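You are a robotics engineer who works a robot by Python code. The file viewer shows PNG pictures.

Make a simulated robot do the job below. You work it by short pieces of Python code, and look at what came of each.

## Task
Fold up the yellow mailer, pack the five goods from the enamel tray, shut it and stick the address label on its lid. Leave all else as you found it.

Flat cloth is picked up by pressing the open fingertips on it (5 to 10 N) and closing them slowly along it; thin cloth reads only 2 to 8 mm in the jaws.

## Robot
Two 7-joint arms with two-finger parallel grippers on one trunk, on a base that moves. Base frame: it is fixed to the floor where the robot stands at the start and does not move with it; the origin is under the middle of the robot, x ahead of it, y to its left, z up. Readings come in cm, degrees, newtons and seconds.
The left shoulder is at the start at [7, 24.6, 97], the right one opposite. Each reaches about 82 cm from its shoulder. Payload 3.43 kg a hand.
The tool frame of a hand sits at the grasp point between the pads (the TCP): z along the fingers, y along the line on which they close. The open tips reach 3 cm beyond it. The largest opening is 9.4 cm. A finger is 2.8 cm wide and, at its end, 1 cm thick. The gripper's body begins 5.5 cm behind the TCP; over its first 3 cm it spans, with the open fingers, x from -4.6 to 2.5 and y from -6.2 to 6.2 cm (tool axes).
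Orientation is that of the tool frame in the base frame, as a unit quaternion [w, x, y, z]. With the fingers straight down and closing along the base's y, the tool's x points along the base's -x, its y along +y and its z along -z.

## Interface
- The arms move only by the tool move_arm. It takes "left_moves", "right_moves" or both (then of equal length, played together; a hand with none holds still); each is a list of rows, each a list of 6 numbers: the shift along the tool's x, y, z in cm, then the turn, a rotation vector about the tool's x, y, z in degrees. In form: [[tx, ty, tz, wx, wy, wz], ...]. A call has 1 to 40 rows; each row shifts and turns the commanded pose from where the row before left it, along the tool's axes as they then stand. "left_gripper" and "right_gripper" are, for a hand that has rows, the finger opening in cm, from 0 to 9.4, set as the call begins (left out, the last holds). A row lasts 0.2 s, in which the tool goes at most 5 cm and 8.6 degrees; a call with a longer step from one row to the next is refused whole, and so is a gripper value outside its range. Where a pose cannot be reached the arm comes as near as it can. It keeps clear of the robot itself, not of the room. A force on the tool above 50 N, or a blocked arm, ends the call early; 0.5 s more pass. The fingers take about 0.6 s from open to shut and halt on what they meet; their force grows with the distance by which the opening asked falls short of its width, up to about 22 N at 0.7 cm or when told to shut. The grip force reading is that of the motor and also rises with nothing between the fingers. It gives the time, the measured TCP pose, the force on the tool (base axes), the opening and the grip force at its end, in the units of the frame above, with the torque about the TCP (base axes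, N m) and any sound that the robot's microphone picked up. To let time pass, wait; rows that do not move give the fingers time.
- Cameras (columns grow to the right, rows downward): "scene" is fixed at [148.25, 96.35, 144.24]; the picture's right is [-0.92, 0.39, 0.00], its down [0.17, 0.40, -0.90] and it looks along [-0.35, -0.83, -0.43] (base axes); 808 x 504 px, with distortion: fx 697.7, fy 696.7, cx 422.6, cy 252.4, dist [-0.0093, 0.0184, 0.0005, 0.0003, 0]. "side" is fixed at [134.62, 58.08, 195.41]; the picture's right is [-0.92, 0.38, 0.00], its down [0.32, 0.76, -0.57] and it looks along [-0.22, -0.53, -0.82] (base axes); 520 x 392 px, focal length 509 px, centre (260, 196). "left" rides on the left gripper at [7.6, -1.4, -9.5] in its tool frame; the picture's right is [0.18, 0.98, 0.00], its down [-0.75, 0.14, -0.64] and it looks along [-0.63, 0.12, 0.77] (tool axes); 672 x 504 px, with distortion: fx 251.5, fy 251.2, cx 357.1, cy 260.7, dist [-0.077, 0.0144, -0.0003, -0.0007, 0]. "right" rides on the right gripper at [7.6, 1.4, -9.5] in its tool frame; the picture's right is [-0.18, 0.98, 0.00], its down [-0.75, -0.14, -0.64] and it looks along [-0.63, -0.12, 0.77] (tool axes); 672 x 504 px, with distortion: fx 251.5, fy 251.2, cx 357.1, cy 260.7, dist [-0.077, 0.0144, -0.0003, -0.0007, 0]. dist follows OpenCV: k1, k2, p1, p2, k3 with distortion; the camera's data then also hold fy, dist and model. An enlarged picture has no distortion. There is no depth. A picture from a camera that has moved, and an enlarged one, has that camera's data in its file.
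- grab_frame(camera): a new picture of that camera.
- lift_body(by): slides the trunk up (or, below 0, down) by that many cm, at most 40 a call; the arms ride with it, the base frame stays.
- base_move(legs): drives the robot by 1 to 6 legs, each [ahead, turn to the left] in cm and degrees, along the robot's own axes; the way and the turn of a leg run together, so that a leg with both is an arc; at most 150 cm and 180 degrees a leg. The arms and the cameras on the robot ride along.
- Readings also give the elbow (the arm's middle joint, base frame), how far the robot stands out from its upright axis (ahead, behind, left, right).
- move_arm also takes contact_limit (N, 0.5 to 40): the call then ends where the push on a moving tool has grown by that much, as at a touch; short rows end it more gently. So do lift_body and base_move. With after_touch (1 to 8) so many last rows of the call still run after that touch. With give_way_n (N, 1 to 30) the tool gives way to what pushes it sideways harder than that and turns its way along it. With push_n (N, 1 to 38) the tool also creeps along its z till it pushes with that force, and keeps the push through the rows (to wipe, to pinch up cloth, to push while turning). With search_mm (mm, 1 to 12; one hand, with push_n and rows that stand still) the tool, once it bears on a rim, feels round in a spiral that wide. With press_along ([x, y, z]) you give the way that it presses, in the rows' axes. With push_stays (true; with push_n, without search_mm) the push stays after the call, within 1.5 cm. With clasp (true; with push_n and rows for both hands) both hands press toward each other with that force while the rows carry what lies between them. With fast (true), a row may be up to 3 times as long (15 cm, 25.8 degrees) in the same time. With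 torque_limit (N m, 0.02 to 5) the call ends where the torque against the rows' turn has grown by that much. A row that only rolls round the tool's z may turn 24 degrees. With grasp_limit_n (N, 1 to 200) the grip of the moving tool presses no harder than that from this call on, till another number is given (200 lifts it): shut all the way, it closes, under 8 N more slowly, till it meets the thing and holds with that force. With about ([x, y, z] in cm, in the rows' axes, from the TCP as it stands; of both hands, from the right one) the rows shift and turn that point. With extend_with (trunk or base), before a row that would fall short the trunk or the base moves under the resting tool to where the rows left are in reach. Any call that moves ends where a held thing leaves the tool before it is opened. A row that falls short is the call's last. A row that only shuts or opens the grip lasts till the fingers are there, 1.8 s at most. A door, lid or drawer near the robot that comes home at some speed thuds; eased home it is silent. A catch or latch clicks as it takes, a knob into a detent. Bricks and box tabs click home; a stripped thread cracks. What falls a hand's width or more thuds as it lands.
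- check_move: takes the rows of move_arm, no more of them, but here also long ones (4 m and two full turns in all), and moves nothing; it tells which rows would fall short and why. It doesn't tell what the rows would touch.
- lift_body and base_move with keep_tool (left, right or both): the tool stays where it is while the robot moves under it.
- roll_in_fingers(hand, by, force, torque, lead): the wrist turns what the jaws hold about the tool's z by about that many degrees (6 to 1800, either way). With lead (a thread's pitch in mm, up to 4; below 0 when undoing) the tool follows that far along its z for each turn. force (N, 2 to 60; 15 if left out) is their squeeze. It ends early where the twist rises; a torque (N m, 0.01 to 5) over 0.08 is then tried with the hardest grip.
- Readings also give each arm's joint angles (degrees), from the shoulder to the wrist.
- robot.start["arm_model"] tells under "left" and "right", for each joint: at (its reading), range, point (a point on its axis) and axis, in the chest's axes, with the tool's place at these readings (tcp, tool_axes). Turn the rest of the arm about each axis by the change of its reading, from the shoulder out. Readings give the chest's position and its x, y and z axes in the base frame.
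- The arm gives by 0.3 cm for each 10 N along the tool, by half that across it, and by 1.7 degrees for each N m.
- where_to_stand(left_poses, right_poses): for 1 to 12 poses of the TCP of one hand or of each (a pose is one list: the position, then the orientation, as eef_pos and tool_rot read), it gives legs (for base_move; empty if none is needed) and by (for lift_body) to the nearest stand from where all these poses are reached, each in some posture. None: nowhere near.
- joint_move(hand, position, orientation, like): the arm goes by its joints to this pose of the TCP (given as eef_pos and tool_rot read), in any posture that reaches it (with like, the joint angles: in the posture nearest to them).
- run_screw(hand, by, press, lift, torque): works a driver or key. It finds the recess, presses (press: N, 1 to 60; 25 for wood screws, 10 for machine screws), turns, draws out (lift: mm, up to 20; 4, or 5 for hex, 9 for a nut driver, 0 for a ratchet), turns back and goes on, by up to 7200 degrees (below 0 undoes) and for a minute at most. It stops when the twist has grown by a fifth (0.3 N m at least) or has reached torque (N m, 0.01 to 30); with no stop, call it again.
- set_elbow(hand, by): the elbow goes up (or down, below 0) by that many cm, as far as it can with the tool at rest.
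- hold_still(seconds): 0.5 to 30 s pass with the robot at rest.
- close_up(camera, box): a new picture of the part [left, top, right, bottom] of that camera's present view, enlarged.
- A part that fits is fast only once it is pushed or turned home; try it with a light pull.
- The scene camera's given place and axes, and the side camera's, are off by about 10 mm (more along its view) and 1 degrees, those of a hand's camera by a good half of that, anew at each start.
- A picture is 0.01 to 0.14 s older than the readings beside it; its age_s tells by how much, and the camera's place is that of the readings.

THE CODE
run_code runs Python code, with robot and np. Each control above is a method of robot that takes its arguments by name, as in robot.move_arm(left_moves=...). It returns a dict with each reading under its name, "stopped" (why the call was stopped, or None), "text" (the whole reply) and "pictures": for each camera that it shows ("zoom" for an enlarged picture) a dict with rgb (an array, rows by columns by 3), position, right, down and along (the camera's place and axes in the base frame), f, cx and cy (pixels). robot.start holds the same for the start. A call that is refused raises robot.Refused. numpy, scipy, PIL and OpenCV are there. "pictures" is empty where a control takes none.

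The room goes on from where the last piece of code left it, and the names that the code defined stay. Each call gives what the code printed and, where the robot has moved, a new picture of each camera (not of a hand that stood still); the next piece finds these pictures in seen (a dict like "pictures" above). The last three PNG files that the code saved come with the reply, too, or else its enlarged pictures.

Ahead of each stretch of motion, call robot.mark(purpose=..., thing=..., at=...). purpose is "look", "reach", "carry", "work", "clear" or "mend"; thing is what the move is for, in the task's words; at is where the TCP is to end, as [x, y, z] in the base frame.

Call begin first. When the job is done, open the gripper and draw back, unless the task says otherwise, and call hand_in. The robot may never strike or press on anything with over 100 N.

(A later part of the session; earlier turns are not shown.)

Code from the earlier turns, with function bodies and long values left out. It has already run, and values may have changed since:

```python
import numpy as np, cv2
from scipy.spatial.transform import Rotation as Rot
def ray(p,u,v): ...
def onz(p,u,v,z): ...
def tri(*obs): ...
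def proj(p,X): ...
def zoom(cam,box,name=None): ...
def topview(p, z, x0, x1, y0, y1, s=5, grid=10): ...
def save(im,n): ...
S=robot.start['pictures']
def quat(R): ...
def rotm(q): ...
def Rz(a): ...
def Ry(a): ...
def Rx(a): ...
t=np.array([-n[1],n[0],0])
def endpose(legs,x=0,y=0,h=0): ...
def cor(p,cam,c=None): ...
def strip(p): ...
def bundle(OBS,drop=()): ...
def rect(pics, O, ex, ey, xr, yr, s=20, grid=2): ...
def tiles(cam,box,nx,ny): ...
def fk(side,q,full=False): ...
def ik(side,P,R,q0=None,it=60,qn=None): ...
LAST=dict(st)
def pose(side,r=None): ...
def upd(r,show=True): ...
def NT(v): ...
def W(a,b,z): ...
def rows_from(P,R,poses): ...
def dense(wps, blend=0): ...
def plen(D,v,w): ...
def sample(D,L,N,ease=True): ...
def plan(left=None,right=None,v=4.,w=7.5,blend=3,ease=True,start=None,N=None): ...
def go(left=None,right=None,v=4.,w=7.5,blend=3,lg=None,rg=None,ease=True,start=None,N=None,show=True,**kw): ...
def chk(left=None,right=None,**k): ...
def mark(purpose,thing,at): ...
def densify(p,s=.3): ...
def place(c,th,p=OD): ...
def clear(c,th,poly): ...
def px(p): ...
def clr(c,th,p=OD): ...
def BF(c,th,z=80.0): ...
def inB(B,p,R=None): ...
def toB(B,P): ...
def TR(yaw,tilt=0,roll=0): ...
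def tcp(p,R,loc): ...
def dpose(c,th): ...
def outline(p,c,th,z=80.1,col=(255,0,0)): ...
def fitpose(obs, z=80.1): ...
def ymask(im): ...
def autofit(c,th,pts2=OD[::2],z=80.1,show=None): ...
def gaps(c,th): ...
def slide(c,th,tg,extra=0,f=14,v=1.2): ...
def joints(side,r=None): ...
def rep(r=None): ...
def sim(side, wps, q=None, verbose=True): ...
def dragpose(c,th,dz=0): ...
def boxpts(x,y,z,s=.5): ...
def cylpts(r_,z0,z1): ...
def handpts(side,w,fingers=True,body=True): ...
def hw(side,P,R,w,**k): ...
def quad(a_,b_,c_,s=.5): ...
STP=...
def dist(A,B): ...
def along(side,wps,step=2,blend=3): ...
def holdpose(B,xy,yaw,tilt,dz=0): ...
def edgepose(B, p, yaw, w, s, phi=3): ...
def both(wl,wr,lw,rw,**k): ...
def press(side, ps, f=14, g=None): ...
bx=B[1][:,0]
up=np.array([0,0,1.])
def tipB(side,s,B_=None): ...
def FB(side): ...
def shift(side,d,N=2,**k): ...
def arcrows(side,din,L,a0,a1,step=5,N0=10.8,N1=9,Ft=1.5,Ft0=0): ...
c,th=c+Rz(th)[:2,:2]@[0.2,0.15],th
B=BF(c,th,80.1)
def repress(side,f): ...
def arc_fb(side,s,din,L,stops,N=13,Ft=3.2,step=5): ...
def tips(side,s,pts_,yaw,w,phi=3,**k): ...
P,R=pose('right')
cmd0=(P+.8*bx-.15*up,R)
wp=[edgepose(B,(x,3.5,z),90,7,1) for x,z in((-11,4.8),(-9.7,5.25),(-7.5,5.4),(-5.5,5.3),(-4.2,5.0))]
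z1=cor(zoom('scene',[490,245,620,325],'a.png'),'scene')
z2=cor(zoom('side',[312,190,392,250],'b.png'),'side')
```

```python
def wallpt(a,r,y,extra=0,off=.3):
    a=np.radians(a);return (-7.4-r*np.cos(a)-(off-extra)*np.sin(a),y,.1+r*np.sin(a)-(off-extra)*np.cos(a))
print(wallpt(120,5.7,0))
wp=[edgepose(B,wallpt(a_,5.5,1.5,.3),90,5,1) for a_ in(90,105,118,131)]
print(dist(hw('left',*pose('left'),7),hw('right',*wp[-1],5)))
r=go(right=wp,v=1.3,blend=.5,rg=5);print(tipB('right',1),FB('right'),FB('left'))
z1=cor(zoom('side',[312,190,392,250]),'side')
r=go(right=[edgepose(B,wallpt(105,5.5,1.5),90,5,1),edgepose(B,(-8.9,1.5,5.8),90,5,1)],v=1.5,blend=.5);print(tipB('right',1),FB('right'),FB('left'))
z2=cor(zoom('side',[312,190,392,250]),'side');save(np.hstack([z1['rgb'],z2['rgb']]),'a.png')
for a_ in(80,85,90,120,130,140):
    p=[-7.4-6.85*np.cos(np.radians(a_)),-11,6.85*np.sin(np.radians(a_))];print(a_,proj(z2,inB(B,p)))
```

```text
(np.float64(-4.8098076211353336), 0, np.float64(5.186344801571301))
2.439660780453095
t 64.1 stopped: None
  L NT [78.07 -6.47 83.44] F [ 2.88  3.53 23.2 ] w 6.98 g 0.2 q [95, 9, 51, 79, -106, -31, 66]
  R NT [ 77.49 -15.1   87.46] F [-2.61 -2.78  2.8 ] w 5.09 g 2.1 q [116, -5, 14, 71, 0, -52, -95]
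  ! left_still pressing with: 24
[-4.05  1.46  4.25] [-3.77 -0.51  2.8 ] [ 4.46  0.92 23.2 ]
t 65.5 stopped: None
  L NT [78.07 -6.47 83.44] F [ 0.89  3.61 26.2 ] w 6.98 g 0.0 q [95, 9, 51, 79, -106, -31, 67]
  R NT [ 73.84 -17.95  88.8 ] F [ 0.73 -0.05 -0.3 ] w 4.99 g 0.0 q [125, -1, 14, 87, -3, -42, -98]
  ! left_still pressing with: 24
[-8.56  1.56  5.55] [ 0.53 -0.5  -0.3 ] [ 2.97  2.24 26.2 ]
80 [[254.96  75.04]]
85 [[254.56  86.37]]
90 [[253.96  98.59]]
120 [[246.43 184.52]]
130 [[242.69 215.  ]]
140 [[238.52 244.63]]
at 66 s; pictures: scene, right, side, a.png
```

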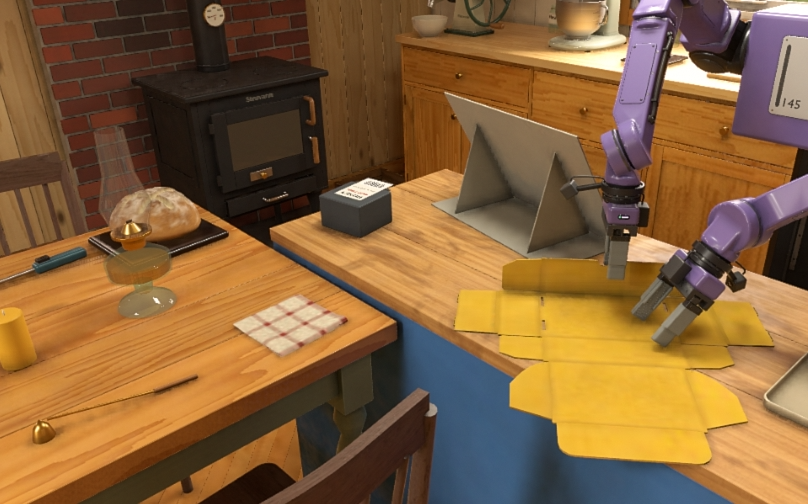

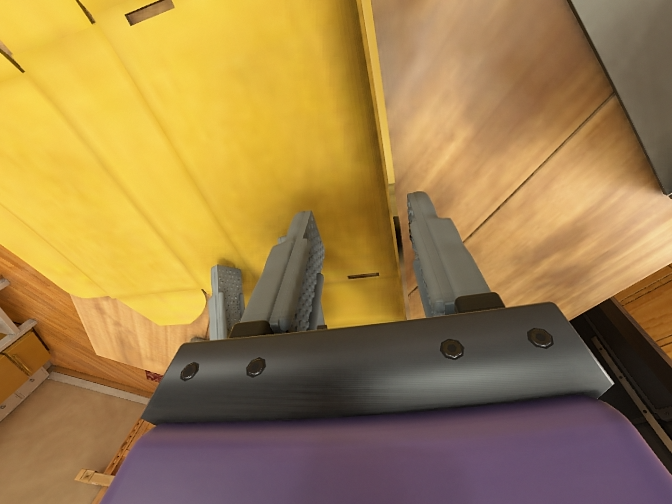

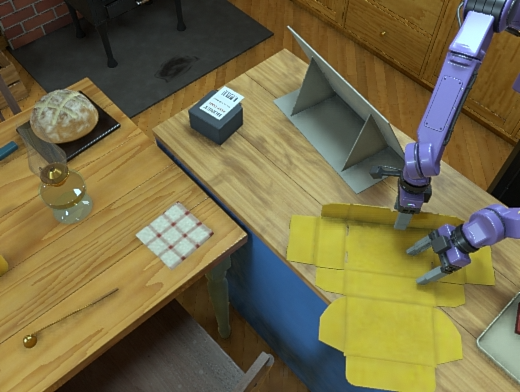

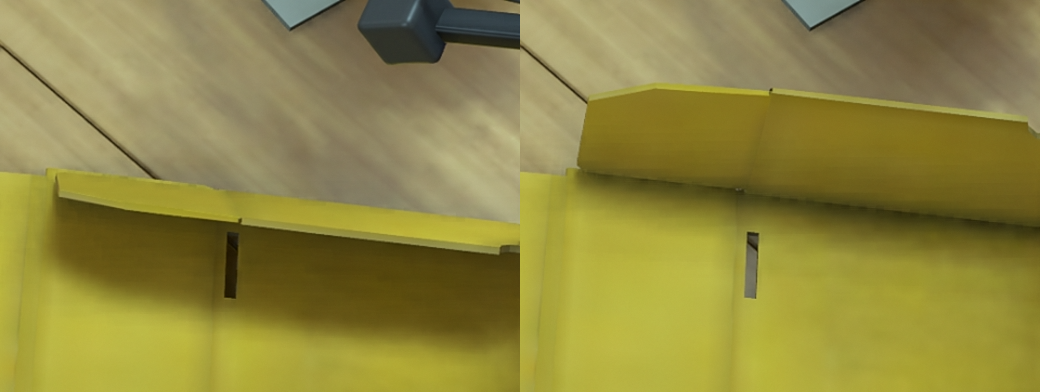

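```python
def Tm(R=None,p=(0,0,0)):
    T=np.eye(4);T[:3,:3]=np.eye(3) if R is None else R;T[:3,3]=p;return T
ANG=dict(front=87.5,back=0,lid=0,tuck=0,eFL=0,eFR=0,eBL=0,eBR=0,sL=0,s1L=0,s2L=0,sR=0,s1R=0,s2R=0,dL=0,dR=0)
def frames(A):
    F={'base':np.eye(4)}
    F['front']=Tm(Ry(A['front']),(-7.4,0,0));F['back']=Tm(Ry(-A['back']),(7.4,0,0))
    F['lid']=F['back']@Tm(Ry(-A['lid']),(7,0,0));F['tuck']=F['lid']@Tm(Ry(-A['tuck']),(14.55,0,0))
    for s,k in((1,'L'),(-1,'R')):
        F['eF'+k]=F['front']@Tm(Rx(s*A['eF'+k]),(0,s*11,0));F['eB'+k]=F['back']@Tm(Rx(s*A['eB'+k]),(0,s*11,0))
        F['s'+k]=Tm(Rx(s*A['s'+k]),(0,s*11.3,0));F['s1'+k]=F['s'+k]@Tm(Rx(s*A['s1'+k]),(0,s*7.05,0));F['s2'+k]=F['s1'+k]@Tm(Rx(s*A['s2'+k]),(0,s*.65,0))
        F['d'+k]=F['lid']@Tm(Rx(s*A['d'+k]),(0,s*10.3,0))
    return F
POLY={'base':[(-7.4,-11.3),(7.4,-11.3),(7.4,11.3),(-7.4,11.3)],'front':[(0,-11),(-6.85,-11),(-6.85,11),(0,11)],'back':[(0,-11),(7,-11),(7,11),(0,11)],'lid':[(0,-10.3),(14.55,-10.3),(14.55,10.3),(0,10.3)],
 'tuck':[(0,-9.75),(4.6,-9.75),(5.8,-9.2),(6.3,-8),(6.3,8),(5.8,9.2),(4.6,9.75),(0,9.75)]}
for s,k in((1,'L'),(-1,'R')):
    ear=[(.35,0),(.35,6.8),(.65,7.05),(5.1,7.05),(6.45,4.6),(6.7,0)]
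    POLY['eF'+k]=[(-x,s*y) for x,y in ear];POLY['eB'+k]=[(x,s*y) for x,y in ear]
    POLY['s'+k]=[(-7.55,0),(-7.55,s*7.05),(7.55,s*7.05),(7.55,0)];POLY['s1'+k]=[(-7.2,0),(-7.2,s*.65),(7.2,s*.65),(7.2,0)]
    POLY['s2'+k]=[(-7.2,0),(-6.88,s*6.7),(-5.4,s*6.7),(-5.3,s*7),(-2.6,s*7),(-2.5,s*6.7),(2.5,s*6.7),(2.6,s*7),(5.3,s*7),(5.4,s*6.7),(6.88,s*6.7),(7.2,0)]
    POLY['d'+k]=[(.25,0),(.5,s*1.1),(1.6,s*2.9),(3.7,s*4.6),(6.4,s*6),(11.8,s*6),(13.9,0)]
def fill(poly,s=.35):
    p=np.array(poly,np.float32);g=np.stack(np.meshgrid(np.arange(p[:,0].min(),p[:,0].max(),s),np.arange(p[:,1].min(),p[:,1].max(),s)),-1).reshape(-1,2)
    g=g[[cv2.pointPolygonTest(p,(float(x),float(y)),False)>=0 for x,y in g]];g=np.vstack([g,densify(p.astype(float),s)]);return np.c_[g,np.full(len(g),-.1)]
FILL={k:fill(v) for k,v in POLY.items()}
def BT(B): return Tm(B[1],B[0])
def cloud(B,A,only=None,skip=()):
    F=frames(A);T=BT(B);return np.vstack([(lambda M:FILL[k]@M[:3,:3].T+M[:3,3])(T@F[k]) for k in POLY if (only is None or k in only) and k not in skip])
def pt(B,A,k,x,y,z=0): return (BT(B)@frames(A)[k]@[x,y,z,1])[:3]
def draw(p,B,A,sc=2,only=None,col=(255,0,0)):
    im=cv2.resize(p['rgb'],None,fx=sc,fy=sc,interpolation=cv2.INTER_CUBIC);F=frames(A)
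    for k,pl in POLY.items():
        if only and k not in only:continue
        M=BT(B)@F[k];q=densify(np.array(pl,float),1);q=np.c_[q,np.zeros(len(q))]@M[:3,:3].T+M[:3,3]
        ok=((q-p['position'])@p['along'])>.45*np.linalg.norm(q-p['position'],axis=1)
        uv=(proj(p,q)+.5)*sc-.5
        for i in range(len(q)):
            if ok[i] and ok[i-1]:cv2.line(im,tuple(int(v) for v in np.round(uv[i-1]*16)),tuple(int(v) for v in np.round(uv[i]*16)),col,1,cv2.LINE_AA,4)
    return im
def view(cam,B,A,only=None,m=8):
    p0=cor(S[cam] if cam in('side','scene') else robot.grab_frame(camera=cam)['pictures'][cam],cam);uv=proj(p0,cloud(B,A,only));hh,ww=p0['rgb'].shape[:2]
    lo=np.maximum(uv.min(0)-m,0);hi=np.minimum(uv.max(0)+m,[ww,hh]);return cor(zoom(cam,[lo[0],lo[1],hi[0],hi[1]]),cam)
def onpanel(B,A,k,P,R):
    M=BT(B)@frames(A)[k];return M[:3,:3]@np.array(P,float)+M[:3,3],M[:3,:3]@R
def axes(z,x):
    z=np.array(z,float)/np.linalg.norm(z);x=np.array(x,float);x=x-z*(x@z);x/=np.linalg.norm(x);return np.stack([x,np.cross(z,x),z],1)
g_=np.radians(30);Rear=axes([-np.sin(g_),-np.cos(g_),0],[1,0,0])
def eargrip(B,A,back=0): return onpanel(B,A,'eBL',np.array([4.7,4,-.1])-back*Rear[:,2],Rear)
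def tilted(c,th,roll,pitch=0,lift=0):
    T=BT(BF(c,th,80.2))@Tm(p=(0,0,lift))@Tm(Rx(roll),(0,-26,0))@Tm(p=(0,26,0))@Tm(Ry(-pitch),(-7.4,0,0))@Tm(p=(7.4,0,0));return T[:3,3],T[:3,:3]
Rfw=axes([1,0,0],[0,-1,0]) # in the front wall's frame: down the wall, camera to the right
def wallgrip(B,A,y,s=4.6,R=Rfw): return onpanel(B,A,'front',[-s,y,-.1],R)
B=BF(c,th,80.2);print(wallgrip(B,ANG,2.5)[1].round(2),pose('right')[1].round(2),toB(B,pose('right')[0]))
c2=np.array([77.3,-12.3]);Bt=tilted(c2,th,12,0,.5);Bh=tilted(c2,th,12,8,.5)
print('right-stand',dist(hw('right',*wallgrip(Bh,ANG,2.6),1),STP),'blank-stand',dist(cloud(Bt,ANG),STP))
P,R=pose('left');B2=BF(c2,th,80.5)
wl=[(P+[0,0,8],R),eargrip(Bt,ANG,9),eargrip(Bt,ANG,0)]
def mid(beta):
    u=np.clip(beta/50,0,1);return tilted(c2,th,12*(1-u),0,.5*(1-u)+.3*u),dict(ANG,back=beta)
seq=[mid(b_) for b_ in(15,30,50,70,90,110,135)]
sim('left',wl+[eargrip(*s_) for s_ in seq])
for s_ in [(Bt,ANG)]+seq:
    h_=hw('left',*eargrip(*s_),.3);print(s_[1]['back'],'low %.1f'%(h_[:,2].min()-80),'panels %.1f'%dist(h_,cloud(*s_,skip=('eBL',))),'stand %.1f'%dist(cloud(*s_),STP),'over tray low %.1f'%(h_[h_@t>13.5][:,2].min()-80 if (h_@t>13.5).any() else 99))
```

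```text
[[ 0.86 -0.51  0.02]
 [-0.51 -0.86  0.04]
 [ 0.   -0.04 -1.  ]] [[ 0.86 -0.52  0.03]
 [-0.52 -0.85  0.05]
 [ 0.   -0.06 -1.  ]] [-6.26  1.55  8.6 ]
right-stand 4.91869629402616 blank-stand 8.998704263275677
  sim l [105, 12, 54, 86, -94, -36, 62] err 0.0 elbow [ 54.  25. 123.] wrist [ 69.  -0. 107.]
  sim l [95, 38, 35, 69, -162, 77, -61] err 0.0 elbow [ 49.  38. 117.] wrist [74. 34. 94.]
  sim l [90, 29, 40, 66, -154, 68, -59] err 0.0 elbow [ 52.  34. 115.] wrist [75. 25. 93.]
  sim l [90, 30, 41, 68, -157, 62, -70] err 0.0 elbow [ 51.  34. 115.] wrist [75. 25. 93.]
  sim l [89, 32, 43, 72, -157, 53, -82] err 0.0 elbow [ 51.  35. 115.] wrist [73. 24. 92.]
  sim l [86, 37, 50, 79, -155, 37, -101] err 0.0 elbow [ 50.  37. 114.] wrist [70. 23. 91.]
  sim l [84, 43, 58, 92, -153, 13, -113] err 0.0 elbow [ 48.  39. 113.] wrist [67. 20. 94.]
  sim l [71, 48, 75, 101, -159, -10, -121] err 0.0 elbow [ 45.  41. 110.] wrist [63. 17. 95.]
  sim l [42, 47, 105, 107, -162, -29, -145] err 0.1 elbow [ 41.  41. 102.] wrist [60. 14. 94.]
  sim l [11, 31, 134, 109, -162, -37, -170] err 10.6 elbow [32. 35. 92.] wrist [55. 10. 91.]
0 low 5.3 panels 0.7 stand 9.0 over tray low 5.5
15 low 4.3 panels 0.7 stand 8.7 over tray low 4.6
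30 low 3.1 panels 0.7 stand 8.5 over tray low 3.3
50 low 1.2 panels 0.7 stand 8.4 over tray low 1.9
70 low 1.9 panels 0.7 stand 8.4 over tray low 4.5
90 low 2.5 panels 0.7 stand 8.4 over tray low 7.2
110 low 2.0 panels 0.7 stand 8.4 over tray low 9.0
135 low 1.2 panels 0.7 stand 8.1 over tray low 7.1
at 66 s; pictures: none, as the robot has not moved
```

```python
def mid(beta):
    u=np.clip((beta-10)/70,0,1);return tilted(c2,th,12*(1-u),0,.5*(1-u)+.3*u),dict(ANG,back=beta)
seq=[mid(b_) for b_ in(15,30,50,70,90,110,125,138)]
def postures(side,P,R,k=40,seed=0):
    C=np.array(LAST['chest axes']).T;cp=np.array(LAST['chest position']);rs=np.random.RandomState(seed);out=[]
    for i in range(k):
        q0=[rs.uniform(60,140),rs.uniform(-10,60),rs.uniform(-20,90)*(1 if side=='left' else -1),rs.uniform(40,110),rs.uniform(-150,150),rs.uniform(-100,100),rs.uniform(-150,150)]
        q,ep,er=ik(side,C.T@(P-cp),C.T@R,q0,it=50)
        if ep<.1 and er<.3 and q[1]>-15:out.append(q)
    return sorted(out,key=lambda q:(q[5]>0,q[2]))
ps_=postures('left',*eargrip(Bt,ANG,0),k=30)
for q in ps_[::2]:
    o=sim('left',[eargrip(*s_) for s_ in seq],q,False);P,R=fk('left',o[-1]);print(q.round(0),'->',o[4].round(0),'->',o[-1].round(0))
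P,R=pose('left')
r=robot.check_move(left_moves=rows_from(P,R,[(P+[0,0,8],R),eargrip(Bt,ANG,9),eargrip(Bt,ANG,0)]+[eargrip(*s_) for s_ in seq]));print(r['text'])
```

```text
[ 99.   9.   6.  66. 107. -89. 156.] -> [114. -15.  -3. 101. 151. -67.  36.] -> [  64.   41.   71.  108.  162.  -54. -110.]
[ 94.  24.  31.  66.  75. -72. 156.] -> [ 99.  35.  39. 101. 130. -22. -22.] -> [  64.   41.   71.  108.  162.  -54. -110.]
[ 88.  31.  45.  66.  57. -66. 160.] -> [ 71.  48.  75. 101.  15.  10.  55.] -> [ 54.  43.  83. 108. -43.  50.  34.]
[ 87.  32.  47.  66.  55. -65. 160.] -> [ 73.  48.  74. 101.  11.  10.  59.] -> [ 57.  43.  79. 108. -43.  51.  36.]
[ 84.  34.  52.  66.  48. -63. 162.] -> [ 75.  47.  70. 101.   1.  10.  71.] -> [ 65.  41.  70. 108. -44.  54.  42.]
[ 79.  36.  63.  66.  36. -61. 167.] -> [ 79.  46.  65. 101. -15.  10.  90.] -> [ 79.  35.  54. 108. -45.  60.  53.]
[  53.   38.  108.   66.   -8.  -62. -170.] -> [  54.   49.   96.  101. -126.  -17. -161.] -> [   9.   30.  135.  109. -162.  -37. -170.]
[  53.   38.  109.   66.   -8.  -62. -170.] -> [  54.   49.   96.  101. -126.  -17. -161.] -> [   9.   30.  135.  109. -162.  -37. -170.]
[  99.   11.    9.   66. -128.   86.  -75.] -> [ 113.  -21.  -10.  101.  -63.   74. -170.] -> [ -32.  -21. -145.  142.   -9.   71. -130.]
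[  95.   22.   27.   66. -142.   74.  -66.] -> [  65.   49.   82.  101. -144.  -12. -140.] -> [   9.   30.  135.  109. -162.  -37. -170.]
[  89.   30.   42.   66. -156.   67.  -58.] -> [  72.   48.   74.  101. -162.  -10. -118.] -> [   9.   30.  135.  109. -162.  -37. -170.]
[  86.   32.   48.   66. -162.   65.  -54.] -> [  72.   48.   74.  101. -162.  -10. -118.] -> [   9.   30.  135.  109. -162.  -37. -170.]
[ 65.  39.  87.  66. 160.  59. -33.] -> [ 90.  41.  51. 101. 140. -15. -44.] -> [  64.   41.   71.  108.  162.  -54. -110.]
[ 45.  35. 122.  66. 124.  66. -19.] -> [ 43.  48. 109. 101.  50.  23.  -4.] -> [ 18.  36. 123. 108. -31.  37.   1.]
left hand would fall short: row 10, 11 (row 10: joint 5, 7 at its end (1 is at the shoulder); short by 0.4 cm and 3.0 degrees; another posture of the arm reaches the last pose; with extend_with the robot looks for a place from which the rows are in reach)
at 66 s; pictures: scene, side
```

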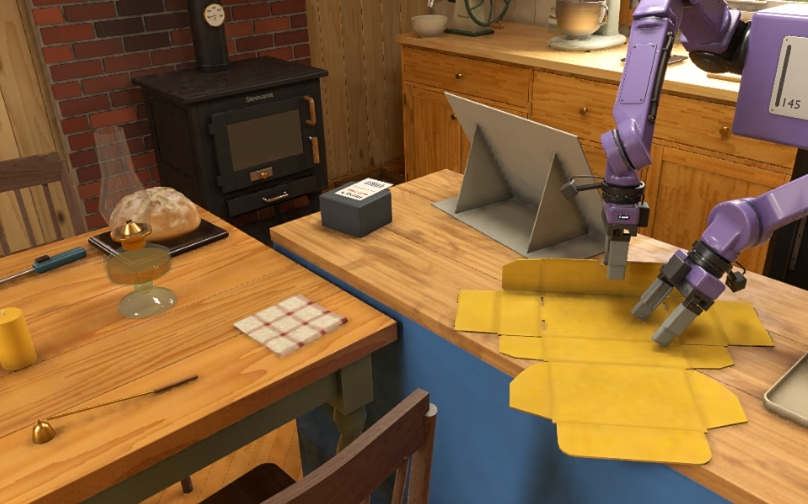

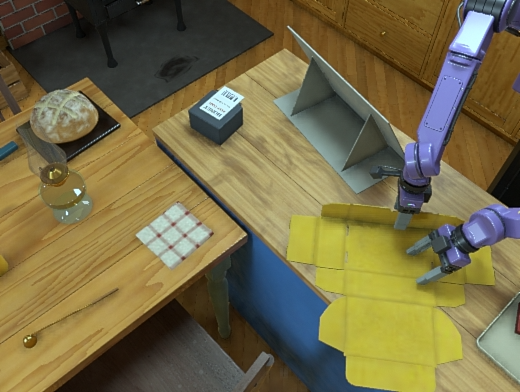

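```python
def tochest(P,R):
    C=np.array(LAST['chest axes']).T;cp=np.array(LAST['chest position']);return C.T@(np.array(P)-cp),C.T@R
def fromchest(P,R):
    C=np.array(LAST['chest axes']).T;cp=np.array(LAST['chest position']);return cp+C@P,C@R
def jway(side,q0,q1,k=8): return [fromchest(*fk(side,np.array(q0)+(np.array(q1)-np.array(q0))*u)) for u in np.linspace(0,1,k+1)[1:]]
A10=dict(ANG,back=8)
P,R=pose('left');q0=ik('left',*tochest(P+[0,0,7],R),LAST['left_joint angles'])[0]
q1=ik('left',*tochest(*eargrip(Bt,A10,9)),[84,34,52,66,48,-63,155])[0];print(q0,q1)
jw=jway('left',q0,q1,8)
for p,r_ in jw:
    h_=hw('left',p,r_,7);print(NT(p),'low %.1f'%(h_[:,2].min()-80),'blank %.1f'%dist(h_,cloud(B,ANG)),'right %.1f'%dist(h_,hw('right',*pose('right'),5)))
wl=[(P+[0,0,7],R)]+jw[:-1]+[eargrip(Bt,A10,9)]
r=robot.check_move(left_moves=rows_from(P,R,wl+[eargrip(Bt,A10,0)]+[eargrip(*s_) for s_ in seq]+[eargrip(*mid(88))]));print(r['text'])
```

```text
[103.86  11.58  52.99  85.44 -95.15 -35.15  62.35] [ 93.22  44.3   46.35  72.24  43.01 -68.32 161.93]
[77.77 -1.81 88.1 ] low 3.8 blank 3.7 right 7.5
[76.54  1.93 86.28] low 1.8 blank 1.8 right 11.1
[74.94  4.68 85.22] low 0.9 blank 1.2 right 12.9
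[73.55  6.57 85.08] low 1.6 blank 1.5 right 15.4
[72.85  7.99 85.84] low 1.5 blank 2.3 right 19.8
[73.13  9.45 87.41] low 2.2 blank 3.9 right 19.1
[74.44 11.55 89.55] low 4.0 blank 6.1 right 20.4
[76.56 14.79 92.  ] low 6.9 blank 9.4 right 24.1
every row is in reach
at 66 s; pictures: scene, side
```

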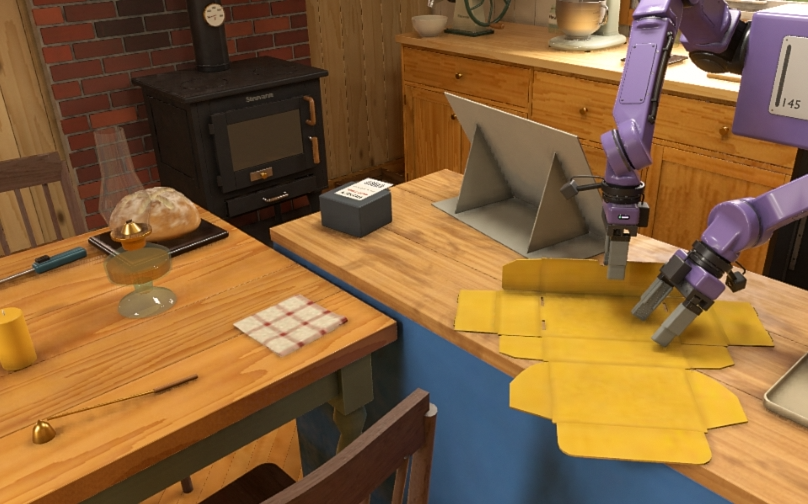

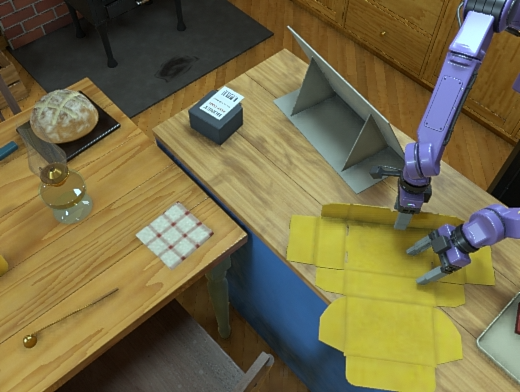

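```python
mark('reach','yellow mailer: front wall',wallgrip(B,ANG,2.7)[0])
go(right=[wallgrip(B,ANG,2.7,7),wallgrip(B,ANG,2.7)],v=2,blend=1,show=False)
P,R=pose('left')
wl=[(P+[0,0,5],R)]+[(np.array([p[0],p[1],max(p[2],90.)]),r_) for p,r_ in jw[:-1]]+[eargrip(Bt,A10,9.5)]
a_=plan(left=wl,blend=2,w=7);a_['right_moves']=[[0]*6]*len(a_['left_moves'])
r=robot.check_move(left_moves=a_['left_moves']);print(r['text'])
if 'short' not in r['text']:
    mark('reach','yellow mailer: back wall',wl[-1][0])
    upd(robot.move_arm(**a_,right_gripper=0))
    print(toB(B,pose('right')[0]),NT(wl[-1][0]))
```

```text
every row is in reach
t 75.3 stopped: None
  L NT [76.7 15.1 91.2] F [-0.67 -0.08  0.8 ] w 6.98 g 0.1 q [87, 48, 58, 71, 31, -68, 168]
  R NT [ 72.08 -18.17  84.67] F [ 0.82  1.08 -2.4 ] w 0.73 g 22.5 q [122, -4, 12, 89, -3, -37, -100]
[-7.76  2.49  4.47] [76.48 15.27 92.12]
at 75 s; pictures: scene, right, left, side
```

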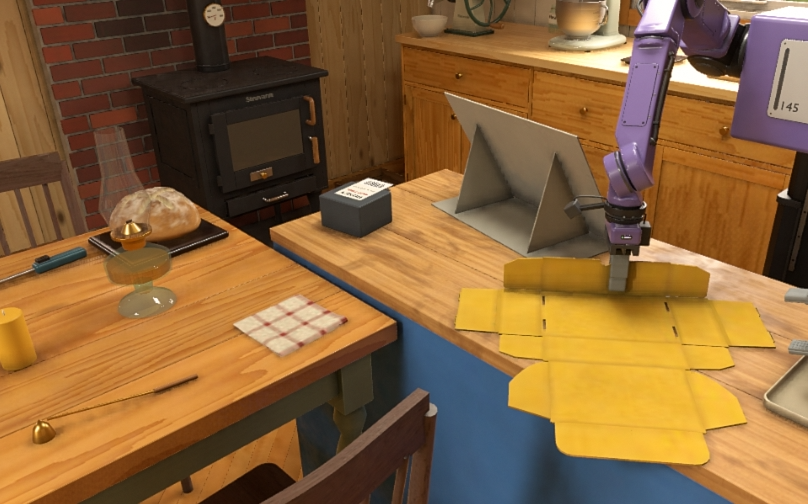

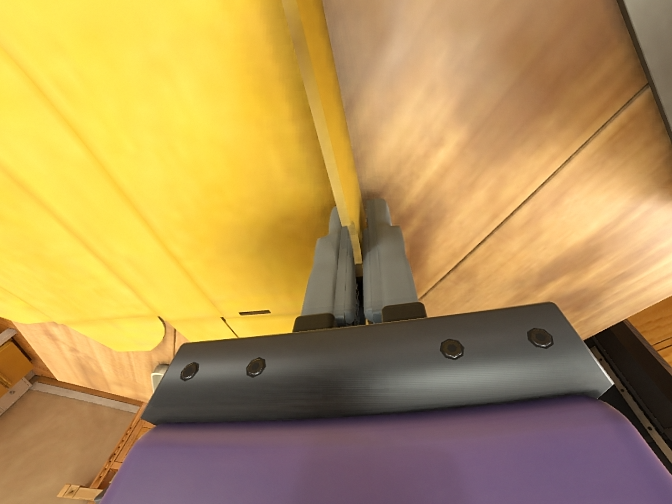

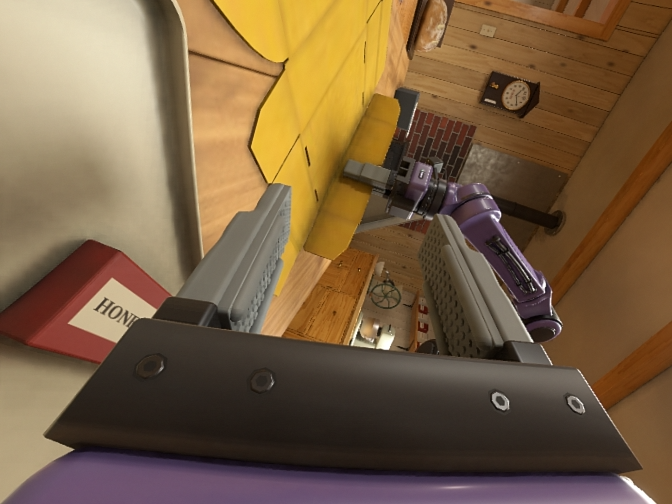

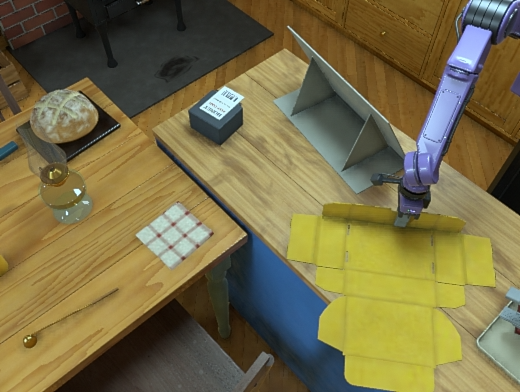

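```python
z1=zoom('right',[290,170,430,330]);z2=zoom('left',[320,130,440,220]);save(np.hstack([z1['rgb'],z2['rgb']]),'a.png')
z3=zoom('scene',[590,235,660,300],'b.png');print(LAST['right_wrist_torque'])
```

```text
[0.03, 0.05, -0.03]
at 75 s; pictures: a.png, b.png
```

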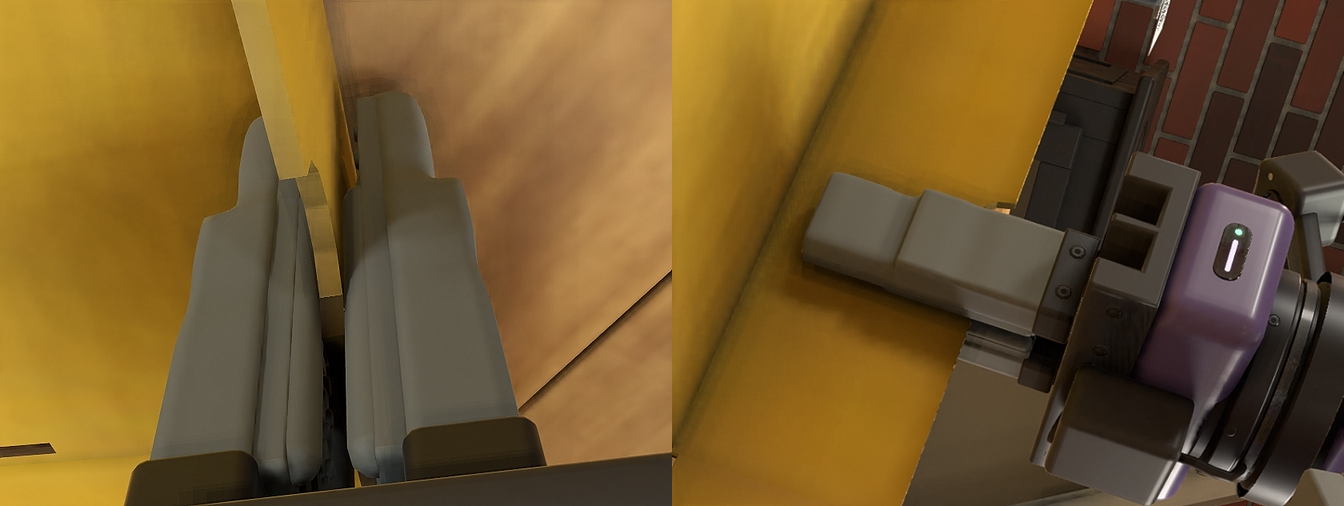

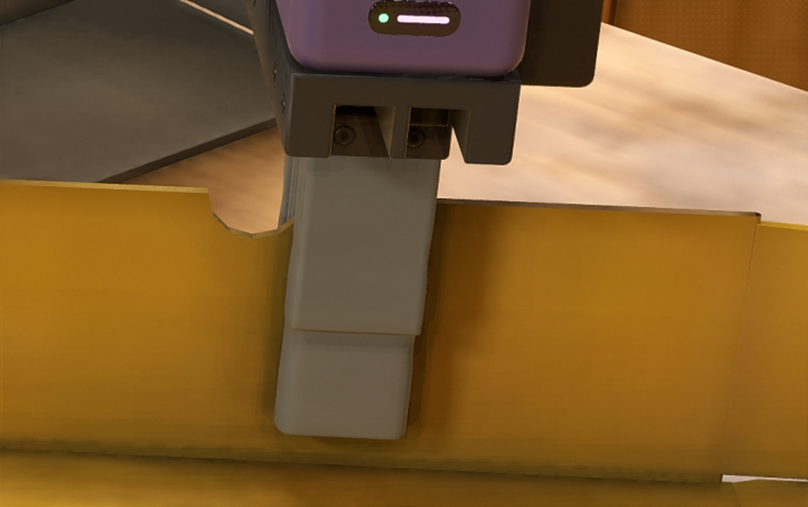

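```python
P,R=pose('right');hp=toB(B,P);hR=B[1].T@R
mark('work','yellow mailer: back wall',inB(Bh,hp))
go(right=[inB(tilted((c+c2)/2,th,7,4,.4),hp,hR),inB(Bh,hp,hR)],v=1.3,w=2.5,blend=1)
z1=view('scene',Bt,ANG);z2=view('side',Bt,ANG);save(draw(z1,Bt,ANG,1.5),'a.png');save(draw(z2,Bt,ANG),'b.png')
```

```text
t 77.2 stopped: None
  L NT [76.71 15.1  91.17] F [-0.26 -0.12  0.1 ] w 6.98 g 0.0 q [86, 48, 58, 71, 31, -68, 168]
  R NT [ 70.2  -16.58  91.15] F [-0.38 -1.03  0.2 ] w 0.73 g 21.9 q [131, 11, 19, 98, 0, -40, -106]
at 77 s; pictures: scene, right, side, a.png, b.png
```

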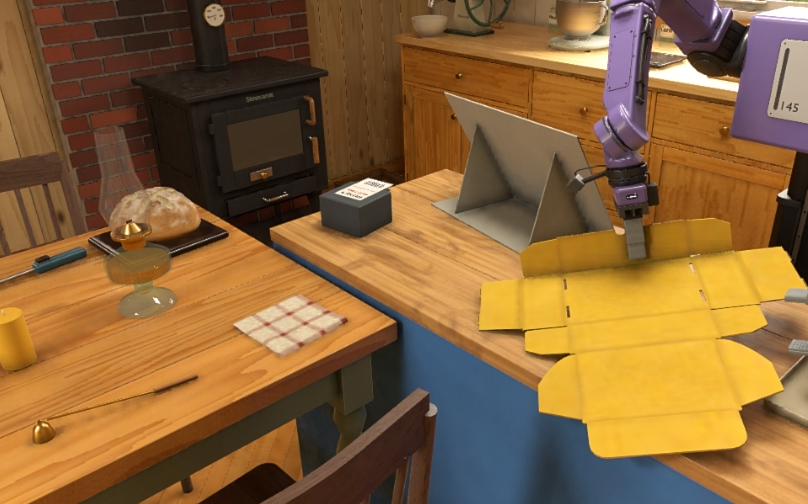

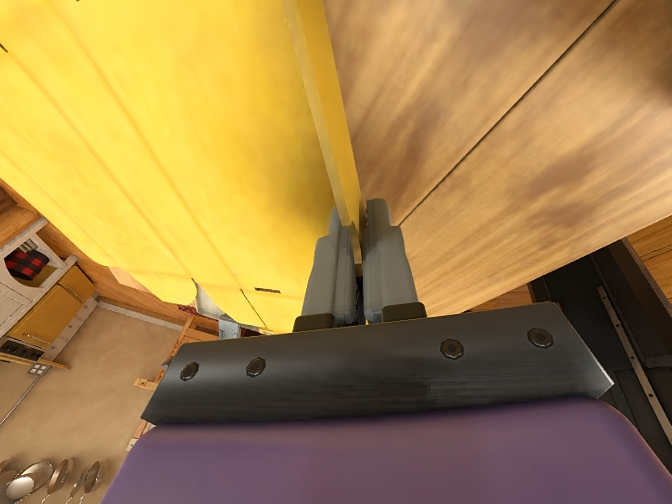

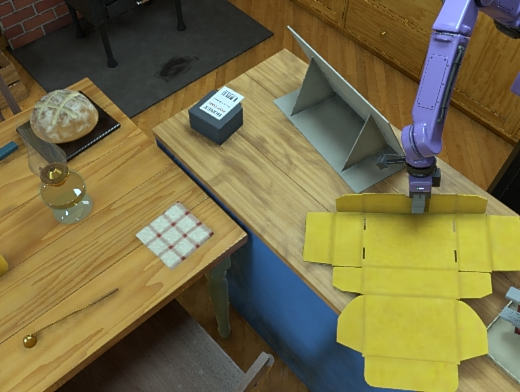

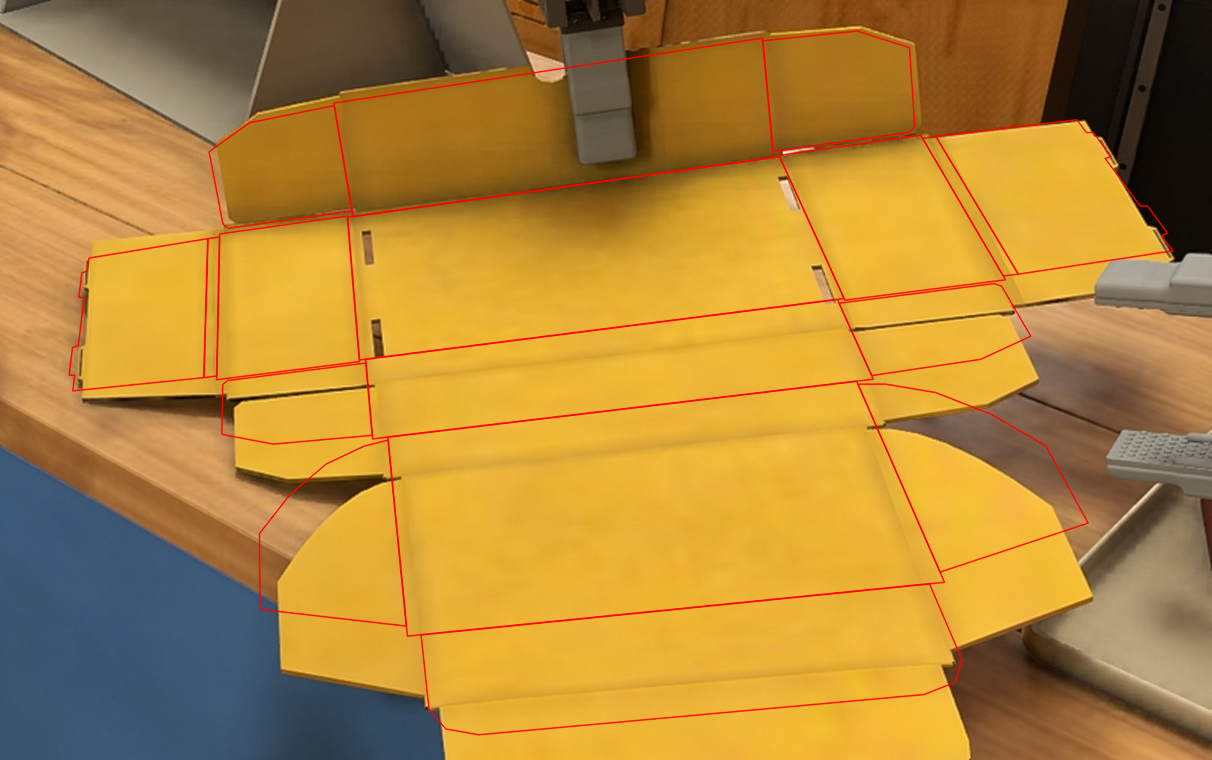

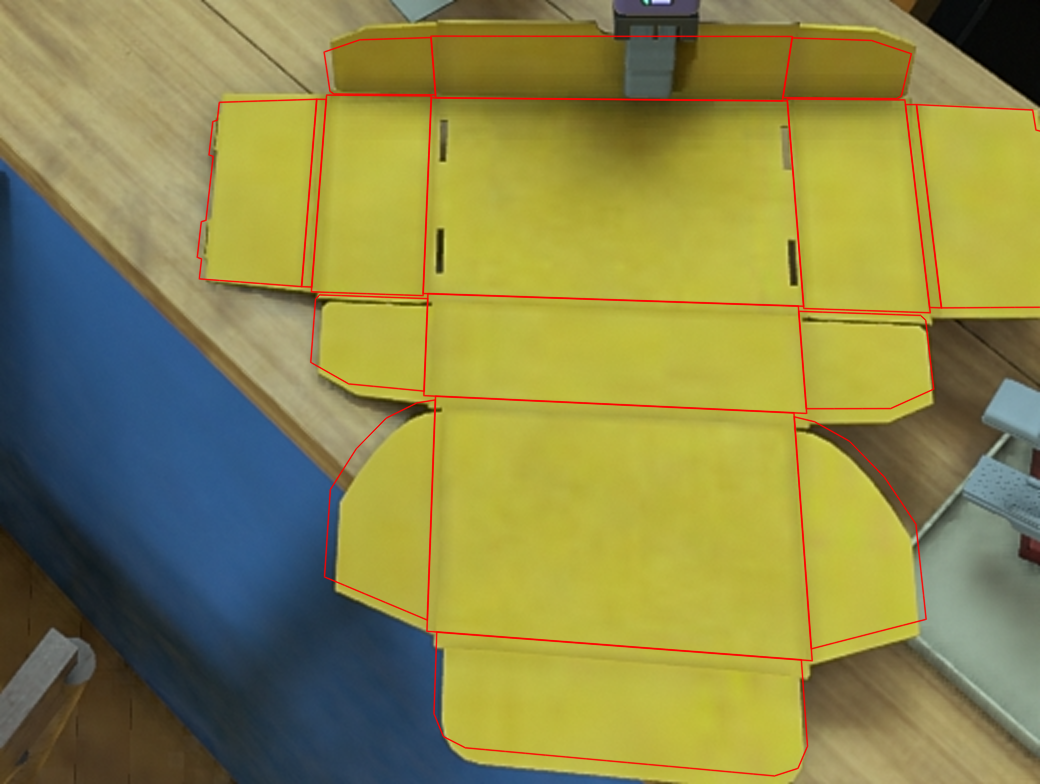

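```python
def rigid(Pl,Pw):
    Pl=np.array(Pl,float);Pw=np.array(Pw,float);a0=Pl.mean(0);b0=Pw.mean(0);R=Rot.align_vectors(Pw-b0,Pl-a0)[0].as_matrix();O=b0-R@a0
    print('res',np.abs(Pl@R.T+O-Pw).max().round(2));return O,R
pp=[((1039,380),(933,404),(5.1,18.05)),((987,404),(891,421),(6.45,15.6)),((884,421),(808,423),(6.7,11)),((1010,314),(927,325),(.45,17.9)),((855,329),(803,321),(.35,11)),((399,477),(440,408),(6.8,-10.6))]
Pw=[]
for u,v,l in pp:
    q,e=tri((z1,u[0]/1.5,u[1]/1.5),(z2,v[0]/2,v[1]/2));Pw.append(q);print(toB(Bt,q),e)
Ob,Rb=rigid([(*l,0) for _,_,l in pp],Pw);print(NT(Ob),Rot.from_matrix(Rz(20+th).T@Rb).as_euler('yxz',degrees=True))
print('ear centre',NT(Ob+Rb@[3.5,14.5,0]))
```

```text
[12.32 18.43 -2.52] [0.01, 0.01]
[13.43 15.99 -2.71] [0.07, 0.07]
[13.83 11.45 -2.71] [0.02, 0.02]
[ 7.4  18.54 -2.02] [0.02, 0.02]
[ 7.63 11.57 -1.64] [0.11, 0.11]
[ 14.08 -10.09  -2.55] [0.0, 0.0]
res 0.27
[82.78 -7.55 84.63] [ 8.38 11.39  0.37]
ear centre [76.35  5.7  86.99]
at 77 s; pictures: none, as the robot has not moved
```

```python
P,R=pose('left');G=Ob+Rb@[4.7,15,-.12]+[0,0,.6]
wl=[(G-4.5*R[:,2],R),(G,R)]
h_=hw('left',G,R,5);print('low',h_[:,2].min(),h_[h_@t>13.4][:,2].min(),[ (Rb.T@(G+R@[0,s*2.5,3]-Ob)).round(1) for s in(-1,1)])
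r=chk(left=wl,v=2)
if 'short' not in r['text']:
    mark('reach','yellow mailer: back wall',G)
    go(left=wl,v=2,lg=5,blend=2,show=False)
    def grip(side,w,N=1,**k): return upd(robot.move_arm(**{side+'_moves':[[0]*6]*N,side+'_gripper':w},**k))
    grip('left',0)
    z1=view('scene',Bt,ANG,m=25);z2=view('side',Bt,ANG);save(z1['rgb'],'a.png');save(cv2.resize(z2['rgb'],None,fx=2,fy=2),'b.png')
```

```text
low 83.24401258759887 84.2688798713366 [array([ 3.8, 12.6, -2.4]), array([ 2.4, 12.5,  2.4])]
every row is in reach
t 79.6 stopped: None
  L NT [76.92  6.79 87.39] F [-0.77 -2.7   2.5 ] w 0.68 g 21.6 q [81, 38, 60, 69, 34, -59, 161]
  R NT [ 70.17 -16.55  91.  ] F [ 0.62  2.01 -2.  ] w 0.73 g 21.8 q [131, 11, 19, 98, 0, -39, -105]
  ! left_mean force: [-0.39, -0.94, 1.05]
  ! right_mean force: [-0.11, 0.59, -1.24]
at 80 s; pictures: scene, left, side, a.png, b.png
```

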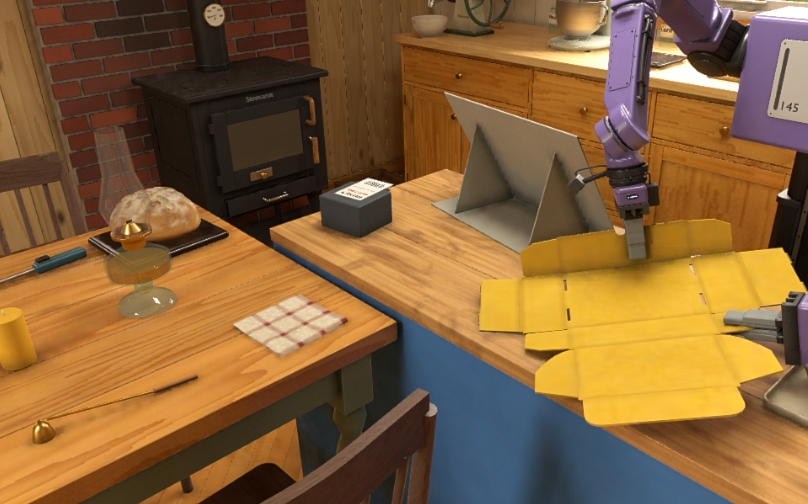

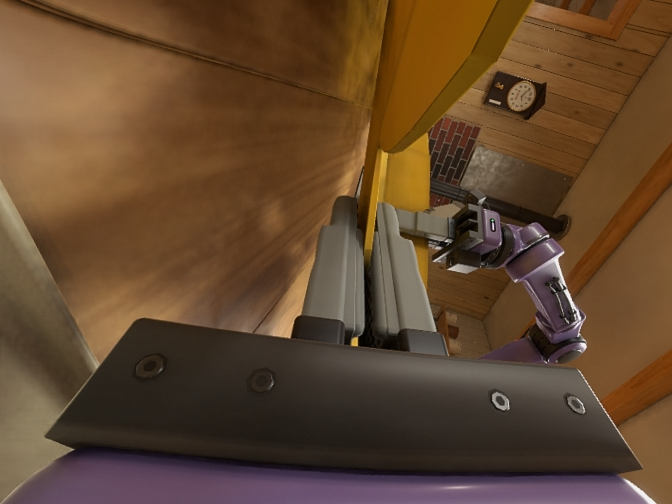

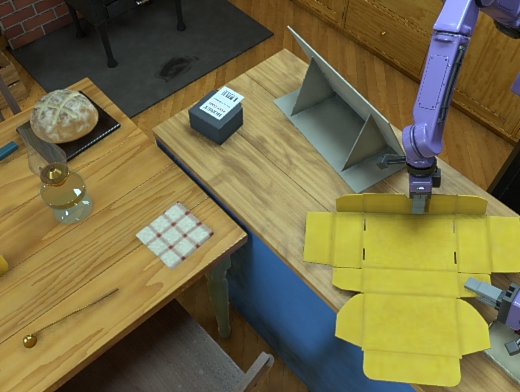

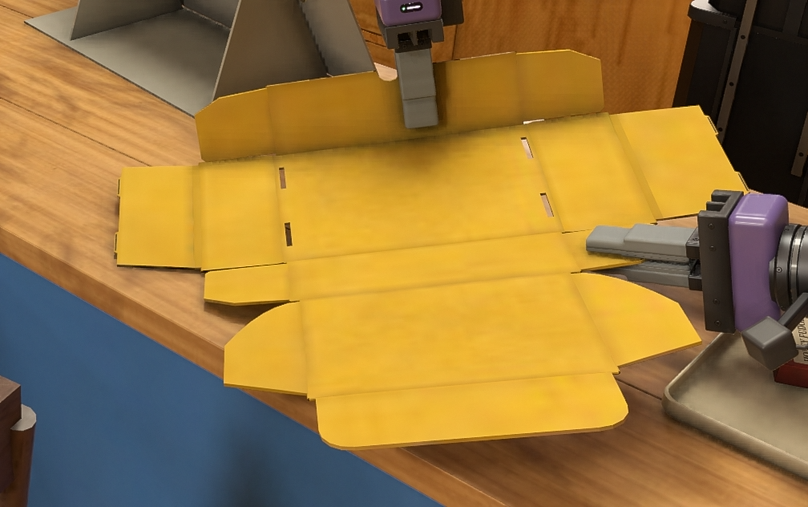

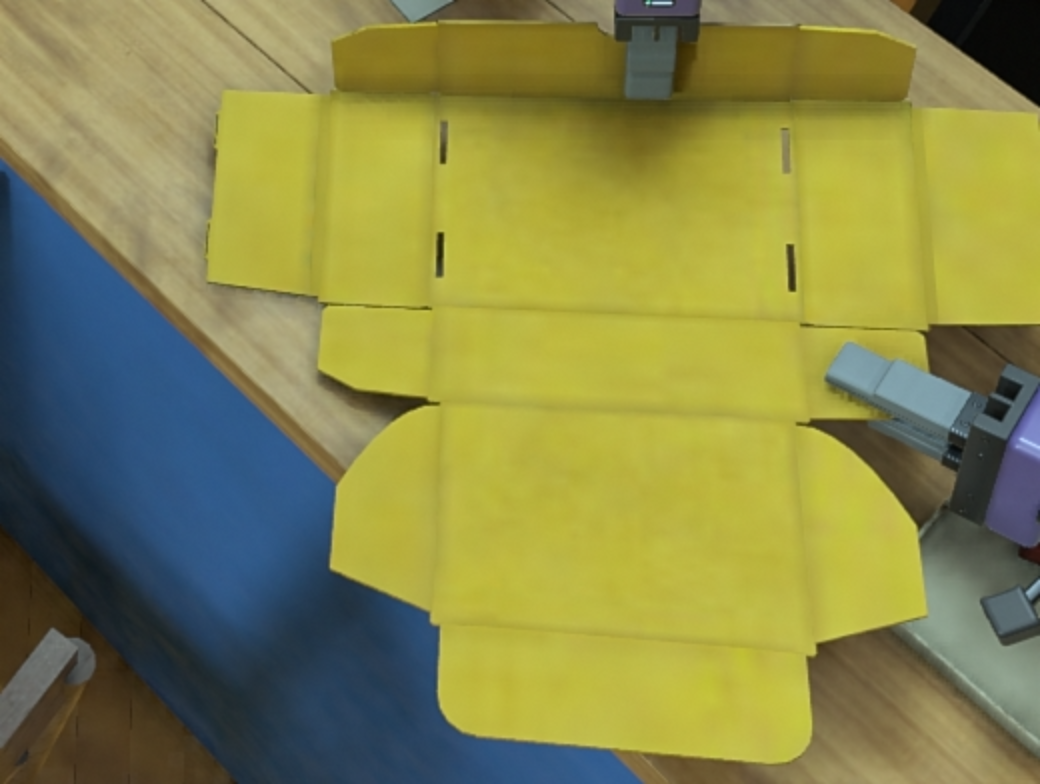

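```python
pp=[((563,233),(801,322)),((291,264),(432,307)),((572,273),(803,423)),((299,301),(436,403))]
Pw=[tri((z1,*u),(z2,v[0]/2,v[1]/2)) for u,v in pp];print([e for _,e in Pw])
Ow,Rw=rigid([(0.1,11.05,0),(0.1,-11.05,0),(6.9,10.7,0),(6.9,-10.7,0)],[q for q,_ in Pw])
P,R=pose('left');print('hand in wall',Rw.T@(P-Ow),Rot.from_matrix((Rw.T@R)@Rear.T).as_rotvec(degrees=True));print(Rot.from_matrix(Rz(20+th).T@Rw).as_euler('yxz',degrees=True))
RwH=R@Rear.T;print('with the hand axes',RwH.T@(P-(Ow+Rw@[0,11,0]))+[0,11,0])
lp=RwH.T@(P-(Ow+Rw@[0,11,0]))+[0,11,0];lp[2]=-.12
def eargrip2(B,A): return onpanel(B,A,'back',lp,Rear)
def mid(beta):
    u=np.clip((beta-10)/70,0,1);return tilted(c2,th,10.5*(1-u),0,.3),dict(ANG,back=beta)
P,R=pose('right');Rwait=Rz(20)@TR(129,0)
wr=[(P-6*R[:,2],R),(W(62,-16,98),Rwait),(W(53,-17,93),Rwait)]
print('R stand',min(dist(hw('right',p,r_,5),STP) for p,r_ in along('right',wr)))
sim('right',wr)
for b_ in(25,50,70,90,110,125,138):
    s_=mid(b_);h_=hw('left',*eargrip2(*s_),.7);print(b_,NT(eargrip2(*s_)[0]),'low %.1f'%(h_[:,2].min()-80.1),'R-blank %.1f'%dist(hw('right',*wr[-1],5),cloud(*s_)),'over tray %.1f'%(h_[h_@t>13.5][:,2].min()-80 if (h_@t>13.5).any() else 99))
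```

```text
[[0.04, 0.04], [0.18, 0.18], [0.17, 0.17], [0.12, 0.12]]
res 0.25
hand in wall [ 4.7  15.13  0.37] [ 1.24  0.14 -0.85]
[-7.38 11.18 -0.04]
with the hand axes [ 4.63 15.21  0.29]
R stand 3.173031802135688
  sim r [139, 13, 18, 100, 2, -47, -103] err 0.0 elbow [ 46. -34. 136.] wrist [ 70. -23. 115.]
  sim r [153, -2, 19, 115, 1, -45, -91] err 0.0 elbow [ 41. -26. 141.] wrist [ 62. -16. 117.]
  sim r [156, -5, 21, 134, -3, -25, -92] err 0.0 elbow [ 40. -24. 142.] wrist [ 53. -17. 112.]
25 [77.17  6.31 88.24] low 5.1 R-blank 9.9 over tray 5.6
50 [76.07  5.79 87.19] low 4.0 R-blank 10.2 over tray 5.5
70 [74.84  5.14 85.89] low 2.7 R-blank 10.7 over tray 5.8
90 [73.53  4.24 85.13] low 2.3 R-blank 10.8 over tray 5.9
110 [72.3   3.24 84.9 ] low 1.8 R-blank 10.8 over tray 8.9
125 [71.46  2.55 84.36] low 1.3 R-blank 8.9 over tray 7.7
138 [70.83  2.04 83.69] low 0.7 R-blank 4.2 over tray 6.7
at 80 s; pictures: none, as the robot has not moved
```

```python
mark('clear','yellow mailer: front wall',wr[-1][0])
a_=plan(right=wr,blend=3);a_['right_moves']=[[0]*6]+a_['right_moves']
upd(robot.move_arm(**a_,right_gripper=4),False)
wl=[eargrip2(*mid(b_)) for b_ in(25,40,55,70,80,90,100,110,120,128,135)]
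r=chk(left=wl,v=2,w=6,blend=0)
if 'short' not in r['text']:
    mark('work','yellow mailer: back wall',wl[-1][0])
    go(left=wl,v=2,w=6,blend=0);print(LAST['left_wrist_torque'])
    s_=mid(135);Bv=BF(c2,th,80.1)
    z1=view('scene',Bv,s_[1],m=15);z2=view('side',Bv,s_[1]);save(draw(z1,Bv,s_[1],1.5),'a.png');save(draw(z2,Bv,s_[1]),'b.png')
```

```text
every row is in reach
t 87.0 stopped: None
  L NT [71.02  2.15 83.86] F [0.23 0.34 0.4 ] w 0.67 g 21.5 q [80, 37, 55, 109, -42, 58, 55]
  R NT [ 52.94 -17.26  93.28] F [-0.44 -0.05  0.3 ] w 4.04 g 0.0 q [156, -5, 20, 135, -4, -25, -93]
[-0.15, 0.09, -0.03]
at 87 s; pictures: scene, right, left, side, a.png, b.png
```

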